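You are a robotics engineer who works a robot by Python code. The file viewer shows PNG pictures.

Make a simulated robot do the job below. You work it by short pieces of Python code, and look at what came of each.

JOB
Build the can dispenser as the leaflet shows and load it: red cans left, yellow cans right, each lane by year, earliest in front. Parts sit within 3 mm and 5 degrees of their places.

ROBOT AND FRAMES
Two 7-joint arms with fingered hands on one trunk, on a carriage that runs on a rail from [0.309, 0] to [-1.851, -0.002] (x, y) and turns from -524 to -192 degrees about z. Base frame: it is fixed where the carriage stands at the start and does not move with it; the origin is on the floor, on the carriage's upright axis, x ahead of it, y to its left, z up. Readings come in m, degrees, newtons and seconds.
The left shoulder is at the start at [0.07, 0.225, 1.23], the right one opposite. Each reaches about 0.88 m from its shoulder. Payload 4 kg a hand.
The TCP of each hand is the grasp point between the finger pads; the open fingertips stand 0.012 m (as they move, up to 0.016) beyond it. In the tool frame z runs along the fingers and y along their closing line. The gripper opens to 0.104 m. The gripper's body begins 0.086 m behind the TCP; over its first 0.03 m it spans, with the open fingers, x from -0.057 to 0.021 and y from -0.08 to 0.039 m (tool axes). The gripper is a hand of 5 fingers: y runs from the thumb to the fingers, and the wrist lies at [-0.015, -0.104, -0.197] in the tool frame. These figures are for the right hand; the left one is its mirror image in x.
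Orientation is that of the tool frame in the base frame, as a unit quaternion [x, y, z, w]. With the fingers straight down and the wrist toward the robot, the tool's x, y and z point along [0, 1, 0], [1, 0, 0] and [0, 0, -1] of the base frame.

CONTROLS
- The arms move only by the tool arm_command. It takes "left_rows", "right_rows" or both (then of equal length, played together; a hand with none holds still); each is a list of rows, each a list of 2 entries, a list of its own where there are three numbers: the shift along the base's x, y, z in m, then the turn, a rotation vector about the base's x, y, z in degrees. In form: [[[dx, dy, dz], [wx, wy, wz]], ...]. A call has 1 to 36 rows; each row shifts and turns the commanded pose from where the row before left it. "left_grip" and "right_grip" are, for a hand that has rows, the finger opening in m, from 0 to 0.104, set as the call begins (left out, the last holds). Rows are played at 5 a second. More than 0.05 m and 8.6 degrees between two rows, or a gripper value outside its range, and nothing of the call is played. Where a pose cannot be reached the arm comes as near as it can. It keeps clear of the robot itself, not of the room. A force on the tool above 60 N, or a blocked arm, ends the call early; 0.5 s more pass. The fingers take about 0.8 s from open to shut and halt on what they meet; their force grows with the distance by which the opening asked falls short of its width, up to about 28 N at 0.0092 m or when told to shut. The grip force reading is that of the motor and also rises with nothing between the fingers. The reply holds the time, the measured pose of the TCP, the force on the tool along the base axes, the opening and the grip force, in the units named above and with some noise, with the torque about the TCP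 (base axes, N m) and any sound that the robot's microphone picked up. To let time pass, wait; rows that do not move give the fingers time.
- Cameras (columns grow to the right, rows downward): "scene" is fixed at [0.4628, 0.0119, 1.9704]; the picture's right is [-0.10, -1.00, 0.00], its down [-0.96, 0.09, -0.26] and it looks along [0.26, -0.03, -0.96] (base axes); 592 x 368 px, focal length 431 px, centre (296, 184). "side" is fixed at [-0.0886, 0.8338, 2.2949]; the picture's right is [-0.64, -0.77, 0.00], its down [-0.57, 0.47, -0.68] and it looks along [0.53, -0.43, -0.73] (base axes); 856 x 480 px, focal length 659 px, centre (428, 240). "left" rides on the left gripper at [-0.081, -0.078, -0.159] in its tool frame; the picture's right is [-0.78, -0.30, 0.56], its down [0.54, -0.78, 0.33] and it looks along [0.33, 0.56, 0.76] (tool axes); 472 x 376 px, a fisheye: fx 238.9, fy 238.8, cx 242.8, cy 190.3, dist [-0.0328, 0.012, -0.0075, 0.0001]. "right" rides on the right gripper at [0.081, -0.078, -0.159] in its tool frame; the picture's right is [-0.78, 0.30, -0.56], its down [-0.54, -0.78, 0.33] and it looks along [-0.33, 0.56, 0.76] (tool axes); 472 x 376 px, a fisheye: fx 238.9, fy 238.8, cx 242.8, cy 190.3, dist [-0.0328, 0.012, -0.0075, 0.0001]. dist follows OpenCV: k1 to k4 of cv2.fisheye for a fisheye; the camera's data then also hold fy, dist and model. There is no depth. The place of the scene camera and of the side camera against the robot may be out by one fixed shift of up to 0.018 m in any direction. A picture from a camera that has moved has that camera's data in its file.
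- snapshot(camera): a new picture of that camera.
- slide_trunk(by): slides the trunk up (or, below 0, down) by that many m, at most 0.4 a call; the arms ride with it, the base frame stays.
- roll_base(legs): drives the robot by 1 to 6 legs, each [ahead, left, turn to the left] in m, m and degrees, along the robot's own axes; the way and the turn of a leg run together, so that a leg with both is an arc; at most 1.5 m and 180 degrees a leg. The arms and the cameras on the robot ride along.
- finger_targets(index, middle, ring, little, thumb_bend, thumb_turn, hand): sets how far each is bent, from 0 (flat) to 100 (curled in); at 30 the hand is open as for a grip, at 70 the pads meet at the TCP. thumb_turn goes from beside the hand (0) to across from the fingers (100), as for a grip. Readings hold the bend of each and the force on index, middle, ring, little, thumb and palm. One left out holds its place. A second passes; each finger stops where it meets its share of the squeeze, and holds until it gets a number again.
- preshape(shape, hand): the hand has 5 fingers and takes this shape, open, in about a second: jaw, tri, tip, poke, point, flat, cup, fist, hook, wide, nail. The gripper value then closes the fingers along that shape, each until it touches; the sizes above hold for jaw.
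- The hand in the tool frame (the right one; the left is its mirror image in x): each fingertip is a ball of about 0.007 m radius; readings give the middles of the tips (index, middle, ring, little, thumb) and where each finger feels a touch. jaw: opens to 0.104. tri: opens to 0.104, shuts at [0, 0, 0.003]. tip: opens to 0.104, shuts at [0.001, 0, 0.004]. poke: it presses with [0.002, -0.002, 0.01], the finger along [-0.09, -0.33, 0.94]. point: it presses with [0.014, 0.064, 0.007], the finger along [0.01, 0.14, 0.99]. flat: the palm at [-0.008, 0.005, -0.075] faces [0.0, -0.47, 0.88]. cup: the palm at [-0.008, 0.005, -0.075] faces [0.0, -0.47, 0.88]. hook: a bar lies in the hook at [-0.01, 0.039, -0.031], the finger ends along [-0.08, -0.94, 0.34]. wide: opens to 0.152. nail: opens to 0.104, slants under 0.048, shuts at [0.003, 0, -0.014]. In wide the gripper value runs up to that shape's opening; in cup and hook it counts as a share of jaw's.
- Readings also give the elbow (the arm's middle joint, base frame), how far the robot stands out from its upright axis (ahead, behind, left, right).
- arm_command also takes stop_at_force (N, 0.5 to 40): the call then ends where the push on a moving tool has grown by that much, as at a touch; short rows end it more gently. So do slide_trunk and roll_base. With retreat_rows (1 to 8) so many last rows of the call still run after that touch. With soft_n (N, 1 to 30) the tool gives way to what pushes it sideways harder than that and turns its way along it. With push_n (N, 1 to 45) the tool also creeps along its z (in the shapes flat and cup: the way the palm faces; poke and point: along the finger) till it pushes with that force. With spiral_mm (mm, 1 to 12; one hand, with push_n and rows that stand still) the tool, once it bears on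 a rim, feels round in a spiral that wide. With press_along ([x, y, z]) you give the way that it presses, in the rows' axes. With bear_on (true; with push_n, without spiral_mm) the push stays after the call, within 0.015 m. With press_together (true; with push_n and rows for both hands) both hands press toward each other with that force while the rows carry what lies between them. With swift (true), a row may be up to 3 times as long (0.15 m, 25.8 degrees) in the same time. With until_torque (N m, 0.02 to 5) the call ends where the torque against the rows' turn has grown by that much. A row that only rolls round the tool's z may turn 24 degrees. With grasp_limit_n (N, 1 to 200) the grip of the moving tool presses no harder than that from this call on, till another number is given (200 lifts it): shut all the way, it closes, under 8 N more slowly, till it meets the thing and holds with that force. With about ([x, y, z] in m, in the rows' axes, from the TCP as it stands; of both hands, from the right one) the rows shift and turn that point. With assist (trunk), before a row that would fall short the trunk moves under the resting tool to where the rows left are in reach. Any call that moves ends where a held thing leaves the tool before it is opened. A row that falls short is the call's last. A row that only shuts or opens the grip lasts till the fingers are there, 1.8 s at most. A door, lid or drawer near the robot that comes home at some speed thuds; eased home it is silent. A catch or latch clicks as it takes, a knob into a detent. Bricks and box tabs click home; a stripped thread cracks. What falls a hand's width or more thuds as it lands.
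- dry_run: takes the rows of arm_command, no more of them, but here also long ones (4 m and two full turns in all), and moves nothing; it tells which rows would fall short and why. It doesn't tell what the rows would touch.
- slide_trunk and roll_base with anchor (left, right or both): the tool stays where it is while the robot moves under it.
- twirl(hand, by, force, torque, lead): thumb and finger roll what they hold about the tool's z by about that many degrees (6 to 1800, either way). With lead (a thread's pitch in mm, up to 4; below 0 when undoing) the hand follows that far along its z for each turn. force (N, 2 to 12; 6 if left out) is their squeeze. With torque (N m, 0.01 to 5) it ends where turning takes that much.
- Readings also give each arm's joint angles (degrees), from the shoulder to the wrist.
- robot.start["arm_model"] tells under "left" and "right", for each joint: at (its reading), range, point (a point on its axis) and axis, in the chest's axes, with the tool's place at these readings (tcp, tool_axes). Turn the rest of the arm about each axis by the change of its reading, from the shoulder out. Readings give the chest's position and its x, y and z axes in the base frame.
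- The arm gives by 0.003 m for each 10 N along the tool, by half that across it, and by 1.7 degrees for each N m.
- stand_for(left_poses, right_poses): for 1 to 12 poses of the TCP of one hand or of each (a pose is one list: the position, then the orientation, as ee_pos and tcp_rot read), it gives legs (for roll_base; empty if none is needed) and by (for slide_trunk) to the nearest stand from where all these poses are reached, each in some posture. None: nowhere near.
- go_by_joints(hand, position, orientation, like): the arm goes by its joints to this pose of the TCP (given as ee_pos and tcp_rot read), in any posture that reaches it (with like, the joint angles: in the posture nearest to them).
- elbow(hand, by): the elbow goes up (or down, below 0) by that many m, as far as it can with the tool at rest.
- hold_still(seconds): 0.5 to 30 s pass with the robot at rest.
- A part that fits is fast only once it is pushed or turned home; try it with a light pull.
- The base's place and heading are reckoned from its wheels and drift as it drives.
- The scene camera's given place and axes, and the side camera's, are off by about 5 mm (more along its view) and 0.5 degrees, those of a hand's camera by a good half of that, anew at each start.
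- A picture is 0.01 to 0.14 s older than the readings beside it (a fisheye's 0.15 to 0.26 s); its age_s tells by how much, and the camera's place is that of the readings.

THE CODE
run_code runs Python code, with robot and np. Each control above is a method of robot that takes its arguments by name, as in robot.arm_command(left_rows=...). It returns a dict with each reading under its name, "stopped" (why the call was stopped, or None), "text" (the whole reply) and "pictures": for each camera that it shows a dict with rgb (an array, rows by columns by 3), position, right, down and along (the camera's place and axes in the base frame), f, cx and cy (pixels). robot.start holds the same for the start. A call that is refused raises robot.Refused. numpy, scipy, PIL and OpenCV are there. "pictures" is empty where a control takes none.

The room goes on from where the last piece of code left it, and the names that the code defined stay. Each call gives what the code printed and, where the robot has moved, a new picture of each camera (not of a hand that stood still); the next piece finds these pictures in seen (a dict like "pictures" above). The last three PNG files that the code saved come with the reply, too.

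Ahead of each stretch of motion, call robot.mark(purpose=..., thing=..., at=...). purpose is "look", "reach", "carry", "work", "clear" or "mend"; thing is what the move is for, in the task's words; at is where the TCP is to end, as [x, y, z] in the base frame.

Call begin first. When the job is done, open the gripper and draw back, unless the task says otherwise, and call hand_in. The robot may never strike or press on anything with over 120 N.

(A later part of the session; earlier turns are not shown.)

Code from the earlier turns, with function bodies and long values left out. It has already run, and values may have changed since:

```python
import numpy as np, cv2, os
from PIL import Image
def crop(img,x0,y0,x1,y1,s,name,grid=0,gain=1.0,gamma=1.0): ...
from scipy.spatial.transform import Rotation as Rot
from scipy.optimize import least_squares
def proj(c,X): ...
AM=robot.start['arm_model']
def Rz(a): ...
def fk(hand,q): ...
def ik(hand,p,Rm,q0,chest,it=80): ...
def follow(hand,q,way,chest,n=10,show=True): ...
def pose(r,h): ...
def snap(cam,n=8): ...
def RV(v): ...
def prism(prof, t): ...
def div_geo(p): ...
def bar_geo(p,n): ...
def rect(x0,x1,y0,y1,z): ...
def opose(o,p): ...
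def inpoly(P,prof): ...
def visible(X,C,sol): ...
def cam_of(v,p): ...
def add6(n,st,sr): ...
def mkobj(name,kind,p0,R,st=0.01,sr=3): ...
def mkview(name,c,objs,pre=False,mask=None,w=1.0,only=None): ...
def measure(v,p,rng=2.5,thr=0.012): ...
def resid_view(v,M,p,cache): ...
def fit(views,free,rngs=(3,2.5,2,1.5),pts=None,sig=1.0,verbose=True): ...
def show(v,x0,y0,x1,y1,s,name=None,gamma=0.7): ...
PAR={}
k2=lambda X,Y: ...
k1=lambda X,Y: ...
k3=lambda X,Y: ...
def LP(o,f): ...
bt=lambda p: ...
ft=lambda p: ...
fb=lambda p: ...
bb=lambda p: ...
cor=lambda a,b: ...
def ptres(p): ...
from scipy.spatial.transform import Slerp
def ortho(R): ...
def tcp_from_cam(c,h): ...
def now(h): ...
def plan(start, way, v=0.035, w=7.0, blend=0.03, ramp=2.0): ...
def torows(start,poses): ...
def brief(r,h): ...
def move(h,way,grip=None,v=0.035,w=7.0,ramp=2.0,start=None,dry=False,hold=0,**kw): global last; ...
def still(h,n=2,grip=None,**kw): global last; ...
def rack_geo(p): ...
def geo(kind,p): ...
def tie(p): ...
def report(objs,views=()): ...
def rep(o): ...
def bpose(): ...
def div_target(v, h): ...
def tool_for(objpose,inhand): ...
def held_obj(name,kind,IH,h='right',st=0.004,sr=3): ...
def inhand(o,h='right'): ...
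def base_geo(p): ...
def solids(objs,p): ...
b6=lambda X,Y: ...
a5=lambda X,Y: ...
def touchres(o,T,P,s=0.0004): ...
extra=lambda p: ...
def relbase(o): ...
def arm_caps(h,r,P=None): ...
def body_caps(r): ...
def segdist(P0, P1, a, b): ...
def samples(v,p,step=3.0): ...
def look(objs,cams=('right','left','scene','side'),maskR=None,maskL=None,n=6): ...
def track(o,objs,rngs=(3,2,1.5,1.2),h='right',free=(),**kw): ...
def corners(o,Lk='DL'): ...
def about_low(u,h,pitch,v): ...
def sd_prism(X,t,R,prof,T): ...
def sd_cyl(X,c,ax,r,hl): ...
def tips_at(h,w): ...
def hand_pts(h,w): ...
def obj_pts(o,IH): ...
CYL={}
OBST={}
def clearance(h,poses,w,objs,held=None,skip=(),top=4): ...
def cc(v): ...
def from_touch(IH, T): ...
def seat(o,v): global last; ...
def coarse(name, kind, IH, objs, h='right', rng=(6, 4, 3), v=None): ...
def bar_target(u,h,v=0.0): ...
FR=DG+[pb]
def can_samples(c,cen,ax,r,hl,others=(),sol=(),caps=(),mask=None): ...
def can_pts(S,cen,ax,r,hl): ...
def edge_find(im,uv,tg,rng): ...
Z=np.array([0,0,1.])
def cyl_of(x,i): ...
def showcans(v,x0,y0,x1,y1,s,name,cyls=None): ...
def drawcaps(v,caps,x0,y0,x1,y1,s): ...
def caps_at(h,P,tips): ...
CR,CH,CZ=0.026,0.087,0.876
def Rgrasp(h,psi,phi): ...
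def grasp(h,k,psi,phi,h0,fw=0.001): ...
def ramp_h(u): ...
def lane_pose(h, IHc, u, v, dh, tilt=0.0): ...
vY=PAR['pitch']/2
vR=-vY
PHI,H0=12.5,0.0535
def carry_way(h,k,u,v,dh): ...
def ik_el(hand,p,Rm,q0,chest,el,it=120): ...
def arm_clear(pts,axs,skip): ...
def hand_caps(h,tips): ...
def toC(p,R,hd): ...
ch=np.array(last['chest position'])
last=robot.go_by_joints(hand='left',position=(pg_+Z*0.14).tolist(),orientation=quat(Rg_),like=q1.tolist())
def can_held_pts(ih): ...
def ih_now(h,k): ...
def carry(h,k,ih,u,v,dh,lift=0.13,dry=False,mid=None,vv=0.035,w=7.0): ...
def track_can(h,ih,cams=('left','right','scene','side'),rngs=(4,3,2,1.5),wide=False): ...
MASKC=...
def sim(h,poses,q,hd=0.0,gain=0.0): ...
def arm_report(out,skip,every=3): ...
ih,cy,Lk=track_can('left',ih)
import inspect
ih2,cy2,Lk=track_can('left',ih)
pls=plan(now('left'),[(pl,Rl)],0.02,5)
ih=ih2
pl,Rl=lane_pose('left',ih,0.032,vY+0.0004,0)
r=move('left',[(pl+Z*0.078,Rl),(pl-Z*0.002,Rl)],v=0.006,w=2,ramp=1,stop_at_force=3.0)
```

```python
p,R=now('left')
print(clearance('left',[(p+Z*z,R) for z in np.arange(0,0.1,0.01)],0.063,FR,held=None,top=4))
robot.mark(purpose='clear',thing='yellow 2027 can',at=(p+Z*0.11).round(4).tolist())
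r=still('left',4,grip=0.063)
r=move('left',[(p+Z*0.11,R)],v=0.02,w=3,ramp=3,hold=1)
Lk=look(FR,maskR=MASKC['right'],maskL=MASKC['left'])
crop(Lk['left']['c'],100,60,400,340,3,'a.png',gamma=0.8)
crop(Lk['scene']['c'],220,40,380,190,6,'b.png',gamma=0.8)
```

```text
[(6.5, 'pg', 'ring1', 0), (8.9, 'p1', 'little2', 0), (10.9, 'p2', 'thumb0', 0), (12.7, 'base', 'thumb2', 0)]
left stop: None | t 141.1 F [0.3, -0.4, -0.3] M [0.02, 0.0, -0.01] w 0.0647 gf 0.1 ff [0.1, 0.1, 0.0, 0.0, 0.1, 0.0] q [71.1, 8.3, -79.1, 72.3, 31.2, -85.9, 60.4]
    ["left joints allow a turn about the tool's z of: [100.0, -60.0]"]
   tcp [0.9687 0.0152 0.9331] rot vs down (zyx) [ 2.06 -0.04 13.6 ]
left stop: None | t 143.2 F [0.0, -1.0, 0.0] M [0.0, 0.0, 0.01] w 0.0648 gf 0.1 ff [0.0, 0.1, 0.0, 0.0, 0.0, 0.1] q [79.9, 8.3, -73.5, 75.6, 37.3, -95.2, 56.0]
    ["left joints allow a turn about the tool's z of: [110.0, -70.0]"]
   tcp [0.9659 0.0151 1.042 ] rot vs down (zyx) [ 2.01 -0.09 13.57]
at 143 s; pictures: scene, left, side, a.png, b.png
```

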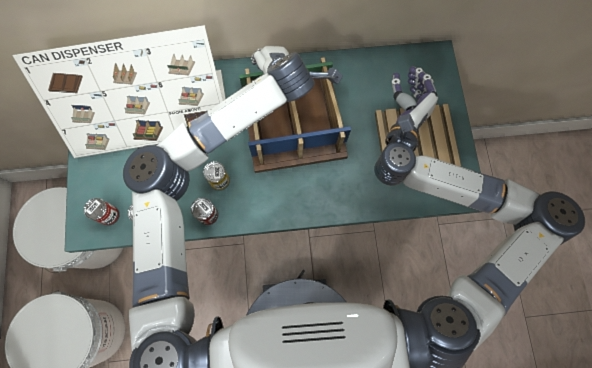

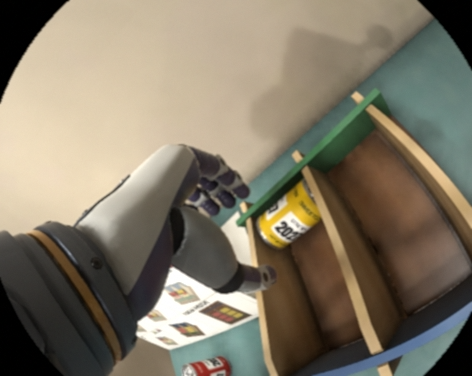

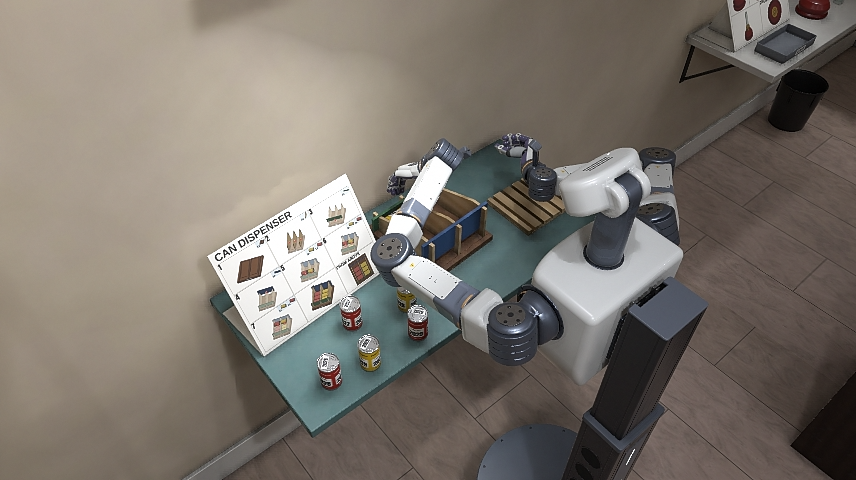

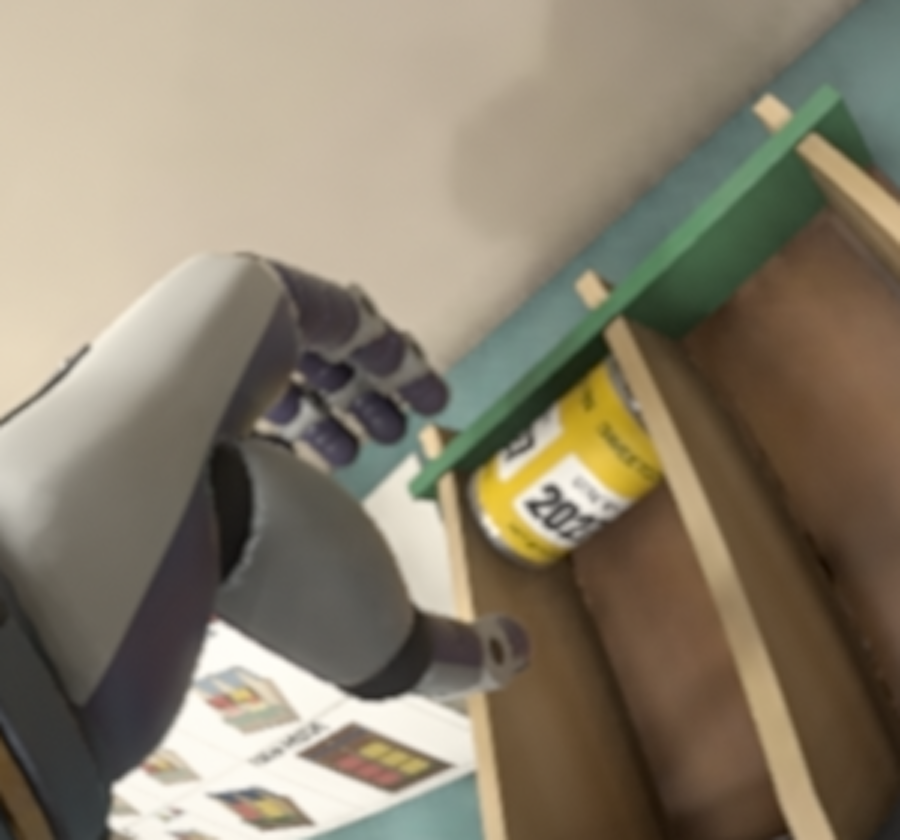

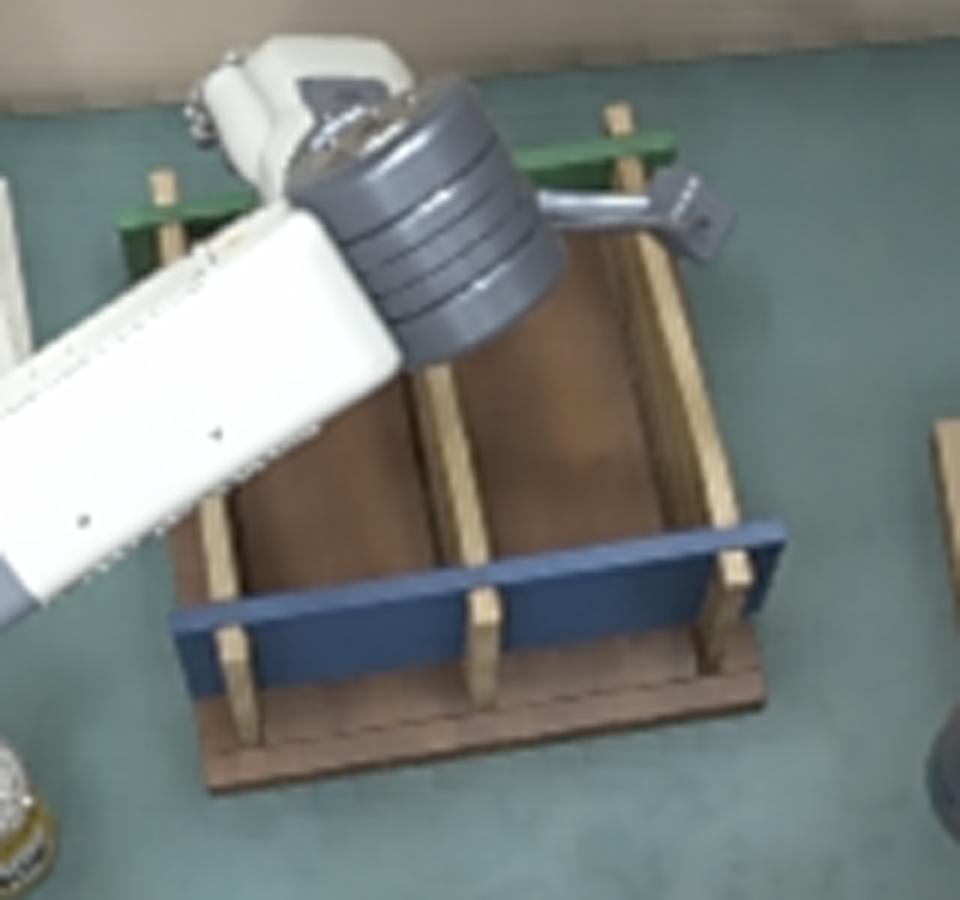

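```python
def lying(u,v):
    tb,Rb=bpose(); return (tb+Rb@[u,v,ramp_h(u)+CR/np.cos(np.radians(6.5))],Rb@[0,1,0],CR,CH/2)
CYL['Y27L']=lying(0.075,vY)
showcans(Lk['left'],100,60,400,340,3,'a.png',[CYL['Y27L']])
print({k:[np.round(x,3).tolist() if hasattr(x,'shape') else x for x in v] for k,v in OBST.items()})
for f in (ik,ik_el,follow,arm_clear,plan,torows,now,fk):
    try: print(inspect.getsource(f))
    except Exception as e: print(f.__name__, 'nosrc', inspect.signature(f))
print(AM['right']['range'],AM['left']['range'])
print(last['left_joint angles'],last['right_joint angles'])
for h,k,psis in (('left','R27',range(-120,61,10)),('right','R27',range(20,61,4)),('left','R28',range(-110,-39,10))):
    for psi in psis:
        p,R,i_=grasp(h,k,psi,PHI,H0+0.001)
        print(h,k,psi,clearance(h,[(p+Z*z,R) for z in (0,0.03,0.06,0.09,0.14)],0.074,FR,skip=[k],top=2))
```

```text
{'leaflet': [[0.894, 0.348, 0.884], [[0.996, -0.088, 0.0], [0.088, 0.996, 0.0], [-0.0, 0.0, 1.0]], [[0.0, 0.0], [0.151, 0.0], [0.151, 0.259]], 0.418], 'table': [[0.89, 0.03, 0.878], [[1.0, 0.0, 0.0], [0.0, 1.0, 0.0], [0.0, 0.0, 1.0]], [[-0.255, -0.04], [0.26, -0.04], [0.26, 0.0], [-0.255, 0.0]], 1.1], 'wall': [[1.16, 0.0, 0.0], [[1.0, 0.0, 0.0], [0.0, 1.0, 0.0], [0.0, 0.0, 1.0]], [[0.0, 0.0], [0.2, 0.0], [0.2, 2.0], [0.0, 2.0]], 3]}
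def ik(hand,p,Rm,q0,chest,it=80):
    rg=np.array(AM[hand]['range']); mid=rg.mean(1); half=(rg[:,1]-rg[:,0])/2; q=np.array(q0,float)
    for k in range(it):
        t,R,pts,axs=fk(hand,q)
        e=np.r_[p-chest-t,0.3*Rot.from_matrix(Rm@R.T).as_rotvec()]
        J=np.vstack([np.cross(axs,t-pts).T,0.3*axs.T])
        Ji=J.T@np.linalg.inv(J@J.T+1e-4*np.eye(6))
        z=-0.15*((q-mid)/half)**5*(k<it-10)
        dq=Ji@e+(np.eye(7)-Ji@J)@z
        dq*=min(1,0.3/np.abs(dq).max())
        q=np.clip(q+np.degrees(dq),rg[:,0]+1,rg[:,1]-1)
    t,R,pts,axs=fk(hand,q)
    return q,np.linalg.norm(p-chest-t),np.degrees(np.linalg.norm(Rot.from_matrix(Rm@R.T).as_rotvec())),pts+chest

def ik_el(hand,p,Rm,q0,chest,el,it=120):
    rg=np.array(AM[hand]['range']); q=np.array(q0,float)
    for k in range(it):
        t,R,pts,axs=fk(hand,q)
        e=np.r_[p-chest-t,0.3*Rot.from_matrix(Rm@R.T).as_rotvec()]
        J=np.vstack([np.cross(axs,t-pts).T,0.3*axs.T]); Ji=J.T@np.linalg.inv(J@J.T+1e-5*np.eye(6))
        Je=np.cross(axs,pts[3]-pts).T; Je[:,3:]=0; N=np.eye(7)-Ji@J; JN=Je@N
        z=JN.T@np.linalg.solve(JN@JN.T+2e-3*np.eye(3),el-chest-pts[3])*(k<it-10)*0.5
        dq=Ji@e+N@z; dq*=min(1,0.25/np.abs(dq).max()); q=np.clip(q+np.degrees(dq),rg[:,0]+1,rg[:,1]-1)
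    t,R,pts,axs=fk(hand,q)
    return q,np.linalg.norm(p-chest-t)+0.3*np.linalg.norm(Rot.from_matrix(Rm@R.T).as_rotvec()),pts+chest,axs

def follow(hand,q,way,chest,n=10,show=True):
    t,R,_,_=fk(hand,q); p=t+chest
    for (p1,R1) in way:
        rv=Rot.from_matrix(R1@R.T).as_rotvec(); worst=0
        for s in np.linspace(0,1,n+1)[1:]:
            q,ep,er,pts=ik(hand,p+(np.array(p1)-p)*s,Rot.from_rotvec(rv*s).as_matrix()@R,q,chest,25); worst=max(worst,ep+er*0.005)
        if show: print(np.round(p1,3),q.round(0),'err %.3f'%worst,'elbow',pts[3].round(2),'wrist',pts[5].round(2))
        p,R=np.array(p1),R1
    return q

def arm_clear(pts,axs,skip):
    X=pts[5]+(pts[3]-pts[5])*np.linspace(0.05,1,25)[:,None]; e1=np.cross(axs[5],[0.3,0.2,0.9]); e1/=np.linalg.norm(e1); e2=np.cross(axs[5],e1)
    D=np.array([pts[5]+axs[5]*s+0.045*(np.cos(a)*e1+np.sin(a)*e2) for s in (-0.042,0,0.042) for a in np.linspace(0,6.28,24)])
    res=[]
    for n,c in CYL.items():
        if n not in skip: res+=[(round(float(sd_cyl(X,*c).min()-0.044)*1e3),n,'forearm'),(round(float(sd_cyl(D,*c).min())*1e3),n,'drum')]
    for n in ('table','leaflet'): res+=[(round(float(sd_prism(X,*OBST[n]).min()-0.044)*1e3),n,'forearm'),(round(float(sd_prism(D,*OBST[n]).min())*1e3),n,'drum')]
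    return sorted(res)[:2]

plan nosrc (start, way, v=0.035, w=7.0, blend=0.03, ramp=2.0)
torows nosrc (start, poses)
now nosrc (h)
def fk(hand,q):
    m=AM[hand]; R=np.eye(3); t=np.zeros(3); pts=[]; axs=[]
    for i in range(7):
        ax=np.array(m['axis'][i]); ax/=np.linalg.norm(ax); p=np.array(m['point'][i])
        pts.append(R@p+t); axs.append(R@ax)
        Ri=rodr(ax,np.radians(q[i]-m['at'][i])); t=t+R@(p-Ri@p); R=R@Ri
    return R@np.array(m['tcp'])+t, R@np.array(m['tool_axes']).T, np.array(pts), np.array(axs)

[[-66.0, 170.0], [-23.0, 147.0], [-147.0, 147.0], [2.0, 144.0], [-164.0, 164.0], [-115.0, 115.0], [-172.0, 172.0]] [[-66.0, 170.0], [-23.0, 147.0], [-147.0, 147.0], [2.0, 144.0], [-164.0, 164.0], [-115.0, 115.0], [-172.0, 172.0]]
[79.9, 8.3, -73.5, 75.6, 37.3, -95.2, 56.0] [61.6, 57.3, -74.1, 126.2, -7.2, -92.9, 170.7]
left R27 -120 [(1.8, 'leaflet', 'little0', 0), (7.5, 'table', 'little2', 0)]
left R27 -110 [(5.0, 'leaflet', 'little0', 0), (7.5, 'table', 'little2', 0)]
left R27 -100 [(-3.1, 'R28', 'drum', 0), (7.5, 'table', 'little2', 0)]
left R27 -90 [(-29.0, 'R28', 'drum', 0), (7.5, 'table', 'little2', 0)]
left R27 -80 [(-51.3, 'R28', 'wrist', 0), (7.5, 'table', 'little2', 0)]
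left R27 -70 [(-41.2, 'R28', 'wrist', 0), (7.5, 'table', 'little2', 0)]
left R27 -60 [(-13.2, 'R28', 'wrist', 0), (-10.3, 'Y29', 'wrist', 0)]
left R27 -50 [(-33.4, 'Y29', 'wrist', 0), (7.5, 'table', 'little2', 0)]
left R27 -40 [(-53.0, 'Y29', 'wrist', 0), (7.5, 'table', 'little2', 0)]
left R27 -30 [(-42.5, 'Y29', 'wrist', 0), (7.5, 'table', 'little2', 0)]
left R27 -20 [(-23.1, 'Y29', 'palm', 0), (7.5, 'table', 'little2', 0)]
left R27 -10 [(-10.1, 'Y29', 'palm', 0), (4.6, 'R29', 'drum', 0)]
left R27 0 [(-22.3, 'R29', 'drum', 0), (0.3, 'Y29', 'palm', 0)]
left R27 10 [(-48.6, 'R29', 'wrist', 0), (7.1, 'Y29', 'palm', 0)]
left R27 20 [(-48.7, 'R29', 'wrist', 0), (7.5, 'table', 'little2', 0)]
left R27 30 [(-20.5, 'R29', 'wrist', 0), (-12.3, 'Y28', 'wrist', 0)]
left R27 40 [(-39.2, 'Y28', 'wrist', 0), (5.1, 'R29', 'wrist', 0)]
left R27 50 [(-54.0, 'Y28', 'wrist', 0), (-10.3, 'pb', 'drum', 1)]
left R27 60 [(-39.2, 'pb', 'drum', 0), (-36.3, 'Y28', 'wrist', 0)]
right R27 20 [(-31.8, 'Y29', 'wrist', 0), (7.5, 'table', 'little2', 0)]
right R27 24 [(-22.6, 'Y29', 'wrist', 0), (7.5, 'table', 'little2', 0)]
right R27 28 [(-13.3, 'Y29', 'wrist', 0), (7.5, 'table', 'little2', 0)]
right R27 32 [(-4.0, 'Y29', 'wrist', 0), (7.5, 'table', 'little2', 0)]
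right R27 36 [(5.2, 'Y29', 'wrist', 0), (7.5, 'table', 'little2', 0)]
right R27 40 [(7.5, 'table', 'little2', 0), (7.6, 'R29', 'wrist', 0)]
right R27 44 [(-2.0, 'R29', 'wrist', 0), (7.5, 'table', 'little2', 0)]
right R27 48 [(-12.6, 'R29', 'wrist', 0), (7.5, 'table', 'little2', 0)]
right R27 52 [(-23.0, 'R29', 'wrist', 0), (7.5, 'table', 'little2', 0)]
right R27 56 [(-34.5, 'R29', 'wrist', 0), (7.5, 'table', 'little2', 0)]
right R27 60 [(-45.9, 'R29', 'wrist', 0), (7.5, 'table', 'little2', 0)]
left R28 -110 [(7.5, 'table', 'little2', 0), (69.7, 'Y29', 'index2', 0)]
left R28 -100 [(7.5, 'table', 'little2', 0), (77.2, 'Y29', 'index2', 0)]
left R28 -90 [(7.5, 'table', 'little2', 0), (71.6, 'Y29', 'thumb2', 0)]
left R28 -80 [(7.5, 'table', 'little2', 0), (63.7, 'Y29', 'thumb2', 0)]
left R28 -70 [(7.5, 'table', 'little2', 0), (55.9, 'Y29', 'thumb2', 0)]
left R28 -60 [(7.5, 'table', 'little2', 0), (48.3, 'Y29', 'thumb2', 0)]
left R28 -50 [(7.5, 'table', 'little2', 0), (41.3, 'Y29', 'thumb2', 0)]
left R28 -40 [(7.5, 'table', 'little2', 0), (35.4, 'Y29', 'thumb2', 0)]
at 143 s; pictures: a.png
```

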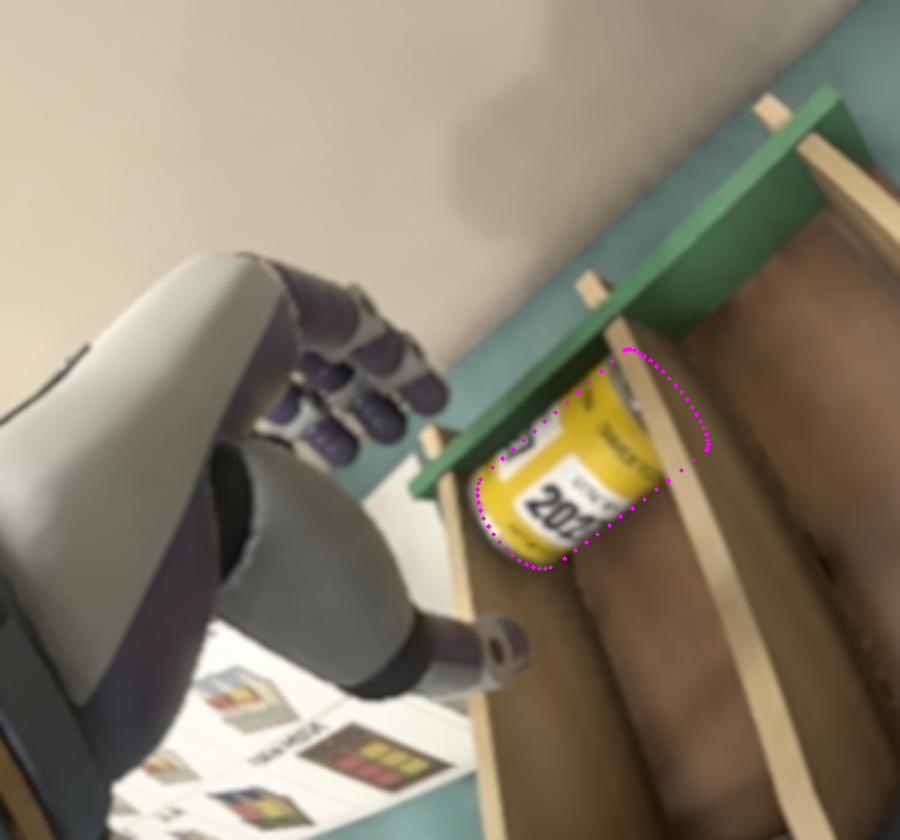

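```python
def fit_can(views,cy0,rngs=(5,3,2,1.5),others=(),free_tilt=True,sig=0.008):
    c0,a0=cy0[0],cy0[1]; e1=np.cross(a0,Z if abs(a0[2])<0.7 else [1,0,0]); e1/=np.linalg.norm(e1); e2=np.cross(a0,e1)
    cyf=lambda x:(c0+x[:3],(a0+x[3]*e1+x[4]*e2)/np.linalg.norm(a0+x[3]*e1+x[4]*e2),CR-0.0004,CH/2)
    x=np.zeros(5); sol=solids(FR,PAR); sg=np.ones(3)*sig if np.isscalar(sig) else np.array(sig)
    for rng in rngs:
        M=[]
        for v in views:
            c=cam_of(v,PAR); S=can_samples(c,*cyf(x),sol=sol,caps=v['caps'],mask=v['mask'])
            if len(S)<3: continue
            X,dX=can_pts(S,*cyf(x)); uv=proj(c,X); tg=proj(c,X+1e-4*dX)-uv; tg/=np.linalg.norm(tg,axis=1)[:,None]
            m,n,ok=edge_find(v['im'],uv,tg,rng)
            if ok.any(): M.append((c,S[ok],m[ok],n[ok]))
        def f(x):
            return np.concatenate([((proj(c,can_pts(S,*cyf(x))[0])-m)*n).sum(1) for c,S,m,n in M]+[x[:3]/sg,x[3:]/(0.05 if free_tilt else 0.0005)])
        x=least_squares(f,x,loss='cauchy',f_scale=0.3*rng,x_scale=[1e-3]*3+[0.02]*2).x
    print('n',[len(m[1]) for m in M],'res',np.median(np.abs(f(x))).round(2),'moved',(x[:3]*1e3).round(1),np.degrees(x[3:]).round(1))
    return cyf(x)
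fit([Lk['left']],[Lk['left']['name']],rngs=(4,3,2,1.5))
c_=fit_can([Lk['left']],CYL['Y27L'],sig=(0.006,0.004,0.002))
tb,Rb=bpose(); print(Rb.T@(c_[0]-tb), Rb.T@(CYL['Y27L'][0]-tb))
showcans(Lk['left'],200,120,360,290,6,'a.png',[c_])
qL=last['left_joint angles']; qR=last['right_joint angles']
for psi in (-60,-70,-80):
    p,R,i_=grasp('left','R28',psi,PHI,H0+0.001); p0,R0_=now('left')
    Rm=Slerp([0,1],Rot.from_matrix([R0_,R]))(0.2).as_matrix()
    way=[(np.array([0.90,0.08,1.11]),Rm),(p+Z*0.14,R),(p,R)]
    pls=plan((p0,R0_),way); out=sim('left',pls,qL); print(psi,len(pls),clearance('left',pls,0.074,FR,skip=['R28'],top=3)); arm_report(out,['R28'],4)
```

```text
left50 890 med|r| 0.29; 
n [39] res 0.21 moved [-1.5 -3.3  6.5] [-0.4 -1.1]
[0.0733 0.0478 0.0358] [0.075  0.0509 0.0293]
-60 22 [(7.5, 'table', 'little2', 21), (48.3, 'Y29', 'thumb2', 19), (60.5, 'p1', 'thumb2', 1)]
0 [ 80.  10. -73.  78.  38. -96.  57.] err 0.000 elbow [0.71 0.26 1.18] (148, 'R29') (172, 'R29', 'forearm')
4 [ 73.  32. -59. 109.  44. -97.  71.] err 0.000 elbow [0.66 0.39 1.16] (126, 'Y29') (150, 'Y29', 'forearm')
8 [ 48.  67. -39. 129.  53. -66.  81.] err 0.000 elbow [0.49 0.53 1.15] (236, 'Y29') (207, 'Y29', 'forearm')
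12 [ 42. 108. -63. 127.  39.  -1. 115.] err 0.000 elbow [0.32 0.55 1.3 ] (451, 'Y29') (177, 'Y29', 'drum')
16 [ 58. 112. -97. 110.  44.  35. 115.] err 0.000 elbow [0.28 0.55 1.29] (469, 'Y29') (180, 'table', 'drum')
20 [  61.   97. -118.   96.   58.   49.   98.] err 0.000 elbow [0.35 0.56 1.23] (388, 'table') (97, 'table', 'drum')
21 [  61.   95. -119.   95.   59.   51.   97.] err 0.000 elbow [0.36 0.57 1.23] (382, 'table') (91, 'table', 'drum')
-70 22 [(7.5, 'table', 'little2', 21), (55.9, 'Y29', 'thumb2', 19), (60.6, 'p1', 'thumb2', 1)]
0 [ 80.  10. -73.  78.  38. -95.  57.] err 0.000 elbow [0.71 0.26 1.18] (148, 'R29') (172, 'R29', 'forearm')
4 [ 73.  32. -58. 108.  46. -96.  68.] err 0.000 elbow [0.66 0.39 1.16] (126, 'Y29') (150, 'Y29', 'forearm')
8 [ 47.  67. -37. 126.  61. -65.  73.] err 0.000 elbow [0.49 0.53 1.15] (236, 'Y29') (208, 'Y29', 'forearm')
12 [ 61. 104. -76. 121. 136. -14.  13.] err 0.000 elbow [0.32 0.56 1.27] (431, 'Y29') (188, 'Y29', 'drum')
16 [ 126.  122. -131.  103.  149.  -44.   -4.] err 0.000 elbow [0.24 0.52 1.12] (391, 'table') (168, 'table', 'drum')
20 [ 134.  125. -143.   93.  147.  -49.  -12.] err 0.036 elbow [0.25 0.51 1.09] (370, 'table') (110, 'table', 'drum')
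21 [ 134.  125. -143.   93.  146.  -49.  -12.] err 0.041 elbow [0.25 0.51 1.09] (370, 'table') (110, 'table', 'drum')
-80 22 [(7.5, 'table', 'little2', 21), (60.7, 'p1', 'thumb2', 1), (62.0, 'p2', 'thumb2', 0)]
0 [ 80.  10. -73.  78.  38. -95.  57.] err 0.000 elbow [0.71 0.26 1.18] (148, 'R29') (172, 'R29', 'forearm')
4 [ 73.  32. -57. 107.  48. -95.  65.] err 0.000 elbow [0.66 0.39 1.16] (126, 'Y29') (150, 'Y29', 'forearm')
8 [ 48.  67. -36. 123.  68. -64.  64.] err 0.000 elbow [0.49 0.53 1.14] (232, 'Y29') (208, 'Y29', 'forearm')
12 [ 43. 102. -60. 115. 157. -23.  -8.] err 0.000 elbow [0.34 0.56 1.28] (426, 'Y29') (190, 'Y29', 'drum')
16 [ 127.  115. -134.   94.  157.  -55.  -12.] err 0.000 elbow [0.28 0.54 1.14] (377, 'table') (165, 'table', 'drum')
20 [ 122.  117. -141.   93.  160.  -51.  -23.] err 0.046 elbow [0.26 0.53 1.14] (390, 'table') (119, 'table', 'drum')
21 [ 121.  117. -141.   93.  160.  -51.  -23.] err 0.050 elbow [0.26 0.53 1.14] (392, 'table') (118, 'table', 'drum')
at 143 s; pictures: a.png
```

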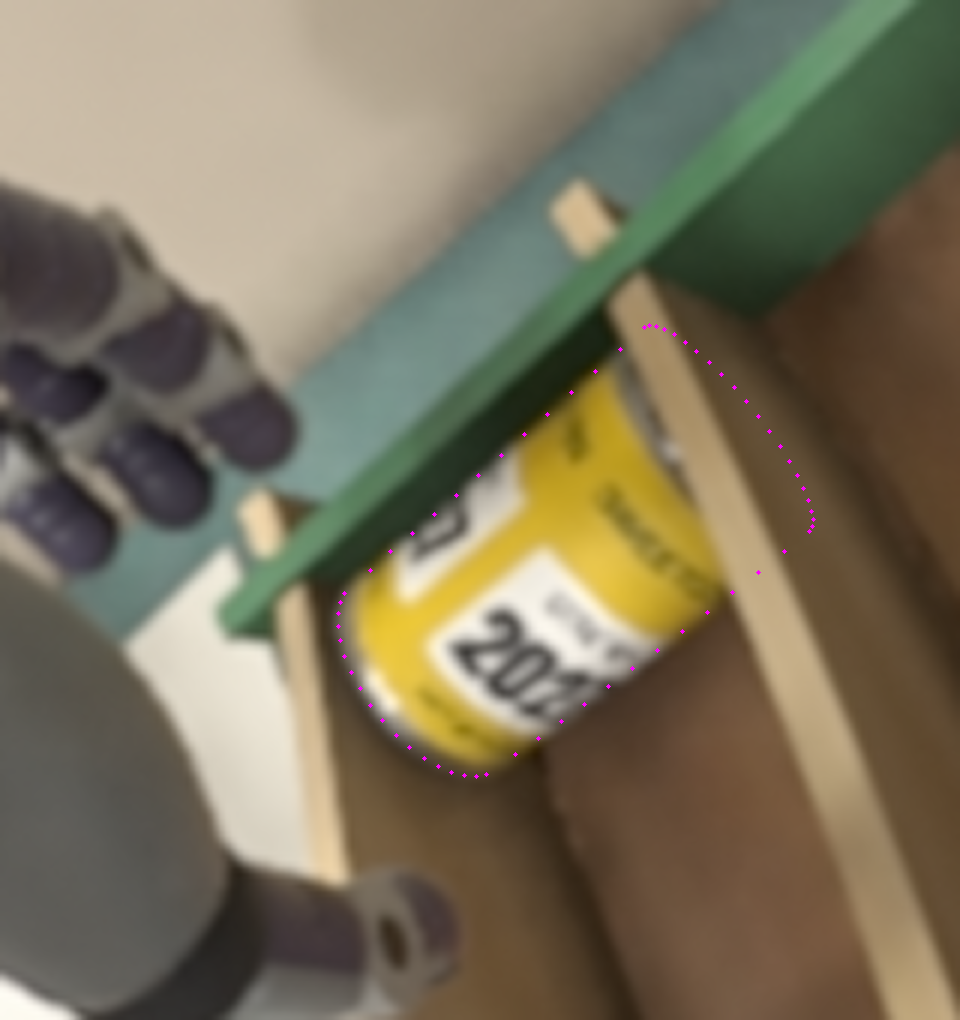

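```python
CYL['Y27L']=(CYL['Y27L'][0]+Z*0.002,)+CYL['Y27L'][1:]
def margin(h,q):
    rg=np.array(AM[h]['range']); return np.minimum(q-rg[:,0],rg[:,1]-q).min()
gone={'R28':['R27','Y28'],'Y29':['R27','Y28','R28'],'R29':['R27','Y28','R28','Y29']}
p0,R0_=now('left')
for k in ('R28','Y29','R29'):
  for psi in range(-100,1,10):
    p,R,i_=grasp('left',k,psi,PHI,H0+0.001); sk=gone[k]+[k]
    cl=clearance('left',[(p+Z*z,R) for z in (0,0.04,0.08)],0.074,FR,skip=sk,top=3); cl=[c for c in cl if c[1]!='table'][0]
    Rm=Slerp([0,1],Rot.from_matrix([R0_,R]))(0.2).as_matrix()
    way=[(np.array([0.90,0.08,1.11]),Rm),(p+Z*0.14,R),(p,R)]
    pls=plan((p0,R0_),way); out=sim('left',pls,qL); Q=np.array([o[0] for o in out])
    print(k,psi,cl[:3],'err %.3f'%max(o[3] for o in out),'maxstep',np.abs(np.diff(Q,axis=0)).max().round(0),'marg',min(margin('left',q) for q in Q).round(0),Q[-1].round(0),out[-1][1][3].round(2),arm_clear(out[-1][1],out[-1][2],sk)[0])
```

```text
R28 -100 (77.2, 'Y29', 'index2') err 0.071 maxstep 75.0 marg 3.0 [ 126.  111. -143.   87.  156.  -67.  -24.] [0.29 0.55 1.15] (128, 'table', 'drum')
R28 -90 (71.6, 'Y29', 'thumb2') err 0.057 maxstep 79.0 marg 3.0 [ 126.  114. -144.   89.  158.  -60.  -23.] [0.28 0.54 1.14] (118, 'table', 'drum')
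R28 -80 (63.7, 'Y29', 'thumb2') err 0.050 maxstep 43.0 marg 4.0 [ 121.  117. -141.   93.  160.  -51.  -23.] [0.26 0.53 1.14] (118, 'table', 'drum')
R28 -70 (55.9, 'Y29', 'thumb2') err 0.041 maxstep 51.0 marg 4.0 [ 134.  125. -143.   93.  146.  -49.  -12.] [0.25 0.51 1.09] (110, 'table', 'drum')
R28 -60 (48.3, 'Y29', 'thumb2') err 0.000 maxstep 21.0 marg 13.0 [  61.   95. -119.   95.   59.   51.   97.] [0.36 0.57 1.23] (91, 'table', 'drum')
R28 -50 (41.3, 'Y29', 'thumb2') err 0.000 maxstep 73.0 marg 2.0 [  88.  101. -143.  103.   70.   43.   85.] [0.32 0.56 1.22] (100, 'table', 'drum')
R28 -40 (35.4, 'Y29', 'thumb2') err 0.040 maxstep 35.0 marg 5.0 [ 120.  136. -141.  114.  -23.   11.  160.] [0.18 0.47 1.1 ] (142, 'table', 'drum')
R28 -30 (31.0, 'Y29', 'thumb2') err 0.036 maxstep 41.0 marg 2.0 [ 125.  143. -144.  117.  -38.    3.  170.] [0.17 0.44 1.06] (140, 'table', 'drum')
R28 -20 (28.5, 'Y29', 'thumb2') err 0.158 maxstep 24.0 marg 3.0 [  5.  61. -29. 141. -14. -97. 146.] [0.41 0.52 1.06] (101, 'R29', 'drum')
R28 -10 (25.1, 'Y29', 'thumb1') err 0.034 maxstep 26.0 marg 3.0 [-43.  29.  19. 124. -45. -30. 166.] [0.19 0.4  1.01] (98, 'table', 'drum')
R28 0 (21.8, 'Y29', 'thumb1') err 0.050 maxstep 22.0 marg 5.0 [-37.  21.  16. 126. -46. -39. 157.] [0.2  0.35 0.97] (82, 'table', 'drum')
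Y29 -100 (111.5, 'R29', 'index2') err 0.053 maxstep 101.0 marg 3.0 [ 114.  107. -142.  103.  161.  -53.  -28.] [0.3  0.55 1.18] (105, 'table', 'drum')
Y29 -90 (118.7, 'R29', 'thumb2') err 0.140 maxstep 57.0 marg 8.0 [-34.  60.  13.  94. 155. -54. -27.] [0.3  0.52 1.09] (32, 'table', 'drum')
Y29 -80 (110.8, 'R29', 'thumb2') err 0.056 maxstep 66.0 marg 6.0 [ 121.  125. -141.  112.  146.  -41.  -13.] [0.22 0.51 1.12] (126, 'table', 'drum')
Y29 -70 (103.0, 'R29', 'thumb2') err 0.000 maxstep 24.0 marg 10.0 [  62.   94. -121.  107.   57.   46.   88.] [0.36 0.57 1.23] (76, 'table', 'drum')
Y29 -60 (95.4, 'R29', 'thumb2') err 0.000 maxstep 80.0 marg 3.0 [  85.   98. -144.  114.   71.   43.   73.] [0.34 0.56 1.22] (95, 'table', 'drum')
Y29 -50 (88.3, 'R29', 'thumb2') err 0.004 maxstep 104.0 marg 2.0 [  81.   96. -144.  119.   90.   50.   57.] [0.35 0.56 1.22] (112, 'table', 'drum')
Y29 -40 (82.0, 'R29', 'thumb2') err 0.036 maxstep 53.0 marg 2.0 [-50.  31.  21. 124. -15.   0. 133.] [0.17 0.41 1.03] (126, 'table', 'drum')
Y29 -30 (76.9, 'R29', 'thumb2') err 0.058 maxstep 43.0 marg 2.0 [-49.  26.  17. 128. -49. -12. 163.] [0.16 0.38 1.02] (128, 'table', 'drum')
Y29 -20 (73.4, 'R29', 'thumb2') err 0.070 maxstep 50.0 marg 2.0 [-47.  25.  10. 131. -55. -27. 166.] [0.16 0.37 1.01] (125, 'table', 'drum')
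Y29 -10 (71.5, 'R29', 'thumb1') err 0.065 maxstep 23.0 marg 2.0 [-42.   7.  11. 133. -51. -27. 147.] [0.16 0.27 0.97] (113, 'table', 'drum')
Y29 0 (67.1, 'R29', 'thumb1') err 0.069 maxstep 22.0 marg 2.0 [-33. -21.  19. 133. -41. -18. 118.] [0.21 0.11 0.95] (97, 'table', 'drum')
R29 -100 (125.7, 'base', 'middle2') err 0.000 maxstep 35.0 marg 3.0 [-18.  65. -15. 109. 155. -38. -29.] [0.35 0.53 1.08] (24, 'table', 'drum')
R29 -90 (132.1, 'base', 'middle2') err 0.048 maxstep 103.0 marg 5.0 [-29.  61.  -5. 115. 155. -27. -30.] [0.31 0.52 1.08] (36, 'table', 'drum')
R29 -80 (139.1, 'base', 'middle2') err 0.000 maxstep 77.0 marg 4.0 [  82.   80. -143.  120.   76.   41.   63.] [0.44 0.56 1.21] (54, 'table', 'drum')
R29 -70 (146.6, 'base', 'middle2') err 0.090 maxstep 56.0 marg 3.0 [-41.  44.   4. 125. -50.  10. 166.] [0.23 0.46 1.03] (82, 'table', 'drum')
R29 -60 (154.2, 'base', 'middle2') err 0.041 maxstep 49.0 marg 2.0 [-43.  40.   1. 129. -50.  -2. 162.] [0.21 0.45 1.03] (104, 'table', 'drum')
R29 -50 (159.9, 'base', 'thumb2') err 0.051 maxstep 31.0 marg 2.0 [-44.  35.  -3. 133. -53. -12. 159.] [0.19 0.42 1.02] (121, 'table', 'drum')
R29 -40 (152.2, 'base', 'thumb2') err 0.082 maxstep 67.0 marg 4.0 [-44.  18.  -2. 135. -43. -15. 138.] [0.16 0.33 0.99] (131, 'table', 'drum')
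R29 -30 (144.5, 'base', 'thumb2') err 0.075 maxstep 24.0 marg 2.0 [-45.  -0.  -1. 135. -40. -13. 122.] [0.15 0.22 0.98] (132, 'table', 'drum')
R29 -20 (137.1, 'base', 'thumb2') err 0.064 maxstep 23.0 marg 2.0 [-46. -20.   0. 134. -40.  -8. 109.] [0.16 0.11 0.99] (127, 'table', 'drum')
R29 -10 (130.3, 'base', 'thumb2') err 0.072 maxstep 74.0 marg 2.0 [-41.  -2. -17. 132. -84. -41. 156.] [0.16 0.21 0.96] (119, 'table', 'drum')
R29 0 (124.3, 'base', 'thumb2') err 0.085 maxstep 78.0 marg 2.0 [-29.  12. -33. 129. -83. -73. 160.] [0.23 0.28 0.93] (104, 'table', 'drum')
at 143 s; pictures: none, as the robot has not moved
```

```python
import time
def toS(p,R,hd,dx=0,dz=0):
    c=np.array([ch[0],0,0]); return c+Rz(-hd)@(p-c-np.array([dx,0,dz])),Rz(-hd)@R
def fromS(P,hd,dx=0,dz=0):
    c=np.array([ch[0],0,0]); return (P-c)@Rz(hd).T+c+np.array([dx,0,dz])
def sim2(h,poses,q,hd,dx=0,dz=0):
    out=sim(h,[toS(p,R,hd,dx,dz) for p,R in poses],q); return [(q,fromS(pts,hd,dx,dz),axs@Rz(hd).T,e) for q,pts,axs,e in out]
LANE={'R27':(0.033,vR),'Y28':(-0.014,vY),'R28':(-0.014,vR),'Y29':(-0.04,vY),'R29':(-0.04,vR)}
gone={'R27':[],'Y28':['R27'],'R28':['R27','Y28'],'Y29':['R27','Y28','R28'],'R29':['R27','Y28','R28','Y29']}
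def route(h,k,psi):
    p,R,i_=grasp(h,k,psi,PHI,H0+0.001); pl,Rl=lane_pose(h,i_,*LANE[k],0.0); ph=pl+Z*0.085
    Rm=Slerp([0,1],Rot.from_matrix([R,Rl]))(0.8).as_matrix(); pm=p+(ph-p)*0.8; pm[2]=max(ph[2]+0.05,1.10)
    return (pl,Rl),[(ph+Z*0.025,Rl),(pm,Rm),(p+Z*0.13,R),(p,R)]
def evalr(h,k,psi,hd,dx=0,dz=0,els=(0.95,1.05,1.15)):
    st,way=route(h,k,psi); pls=plan(st,way,0.05,10); sk=gone[k]+[k]; best=None; s=1 if h=='left' else -1
    for ez in els:
        p_,R_=toS(*st,hd,dx,dz); q0=[71,8,-79,72,31,-86,60]
        q,e,pts,axs=ik_el(h,p_,R_,q0,ch,np.array([0.62,s*0.33,ez]),it=40)
        if e>0.003: continue
        out=sim2(h,pls,q,hd,dx,dz); Q=np.array([o[0] for o in out]); err=max(o[3] for o in out)
        res=(round(err,3),np.abs(np.diff(Q,axis=0)).max().round(0),min(margin(h,q) for q in Q).round(0),Q[0].round(0).tolist(),Q[-1].round(0).tolist(),out[-1][1][3].round(2).tolist(),out[-1][1][5].round(2).tolist(),arm_clear(out[-1][1],out[-1][2],sk)[0])
        sc=err*1000+res[1]-min(res[2],15)+max(0,15-res[-1][0])*3
        if best is None or sc<best[0]: best=(sc,ez,res)
    return best
t=time.time()
for k,psis in (('R28',(-90,-75,-60,-45,-15)),):
  for hd,dx in ((0,0),(0,-0.08),(15,0),(27,0)):
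    for psi in psis:
        print('left',k,hd,dx,psi,evalr('left',k,psi,hd,dx))
print(time.time()-t)
```

```text
left R28 0 0 -90 (np.float64(7.000000000000444), 1.05, (np.float64(0.0), np.float64(14.0), np.float64(7.0), [65.0, -9.0, -69.0, 65.0, 18.0, -95.0, 60.0], [-3.0, 37.0, 37.0, 70.0, 111.0, -94.0, -7.0], [0.38, 0.44, 0.97], [0.61, 0.66, 0.96], (57, 'table', 'drum')))
left R28 0 0 -75 (np.float64(10.000000000000565), 1.05, (np.float64(0.0), np.float64(16.0), np.float64(6.0), [65.0, -9.0, -69.0, 65.0, 18.0, -95.0, 60.0], [-13.0, 31.0, 43.0, 83.0, 110.0, -79.0, -1.0], [0.32, 0.41, 0.95], [0.56, 0.63, 0.96], (59, 'table', 'drum')))
left R28 0 0 -60 (np.float64(15.000000000000423), 1.05, (np.float64(0.0), np.float64(20.0), np.float64(5.0), [65.0, -9.0, -69.0, 65.0, 18.0, -95.0, 60.0], [-23.0, 26.0, 44.0, 95.0, 109.0, -60.0, 4.0], [0.27, 0.39, 0.95], [0.53, 0.58, 0.96], (78, 'table', 'drum')))
left R28 0 0 -45 (np.float64(21.000000000000576), 1.05, (np.float64(0.0), np.float64(25.0), np.float64(4.0), [65.0, -9.0, -69.0, 65.0, 18.0, -95.0, 60.0], [-35.0, 26.0, 38.0, 106.0, 112.0, -33.0, 7.0], [0.22, 0.39, 0.98], [0.5, 0.53, 0.96], (101, 'table', 'drum')))
left R28 0 0 -15 (np.float64(64.45119169438586), 1.05, (np.float64(0.039), np.float64(29.0), np.float64(4.0), [65.0, -9.0, -69.0, 65.0, 18.0, -95.0, 60.0], [-43.0, 26.0, 23.0, 122.0, -37.0, -20.0, 157.0], [0.18, 0.38, 1.0], [0.5, 0.42, 0.96], (102, 'table', 'drum')))
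left R28 0 -0.08 -90 (np.float64(10.000000000000522), 1.05, (np.float64(0.0), np.float64(14.0), np.float64(4.0), [72.0, -19.0, -64.0, 34.0, 18.0, -78.0, 51.0], [13.0, 41.0, 24.0, 56.0, 109.0, -91.0, -10.0], [0.37, 0.45, 0.99], [0.61, 0.66, 0.96], (57, 'table', 'drum')))
left R28 0 -0.08 -75 (np.float64(10.000000000000597), 1.05, (np.float64(0.0), np.float64(14.0), np.float64(4.0), [72.0, -19.0, -64.0, 34.0, 18.0, -78.0, 51.0], [-1.0, 35.0, 32.0, 73.0, 109.0, -74.0, -2.0], [0.31, 0.43, 0.96], [0.56, 0.63, 0.96], (59, 'table', 'drum')))
left R28 0 -0.08 -60 (np.float64(11.000000000000705), 1.05, (np.float64(0.0), np.float64(15.0), np.float64(4.0), [72.0, -19.0, -64.0, 34.0, 18.0, -78.0, 51.0], [-12.0, 32.0, 34.0, 87.0, 107.0, -54.0, 5.0], [0.25, 0.41, 0.95], [0.53, 0.58, 0.96], (78, 'table', 'drum')))
left R28 0 -0.08 -45 (np.float64(13.000000000000467), 0.95, (np.float64(0.0), np.float64(15.0), np.float64(2.0), [69.0, -21.0, -52.0, 34.0, 6.0, -79.0, 47.0], [-9.0, 15.0, 43.0, 99.0, 83.0, -51.0, 17.0], [0.26, 0.33, 0.91], [0.5, 0.53, 0.96], (101, 'table', 'drum')))
left R28 0 -0.08 -15 (np.float64(13.000000000000462), 0.95, (np.float64(0.0), np.float64(15.0), np.float64(2.0), [69.0, -21.0, -52.0, 34.0, 6.0, -79.0, 47.0], [-21.0, 15.0, 25.0, 115.0, 4.0, -21.0, 101.0], [0.19, 0.32, 0.92], [0.5, 0.41, 0.96], (101, 'table', 'drum')))
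left R28 15 0 -90 None
left R28 15 0 -75 None
left R28 15 0 -60 None
left R28 15 0 -45 None
left R28 15 0 -15 None
left R28 27 0 -90 None
left R28 27 0 -75 None
left R28 27 0 -60 None
left R28 27 0 -45 None
left R28 27 0 -15 None
8.810626029968262
at 143 s; pictures: none, as the robot has not moved
```

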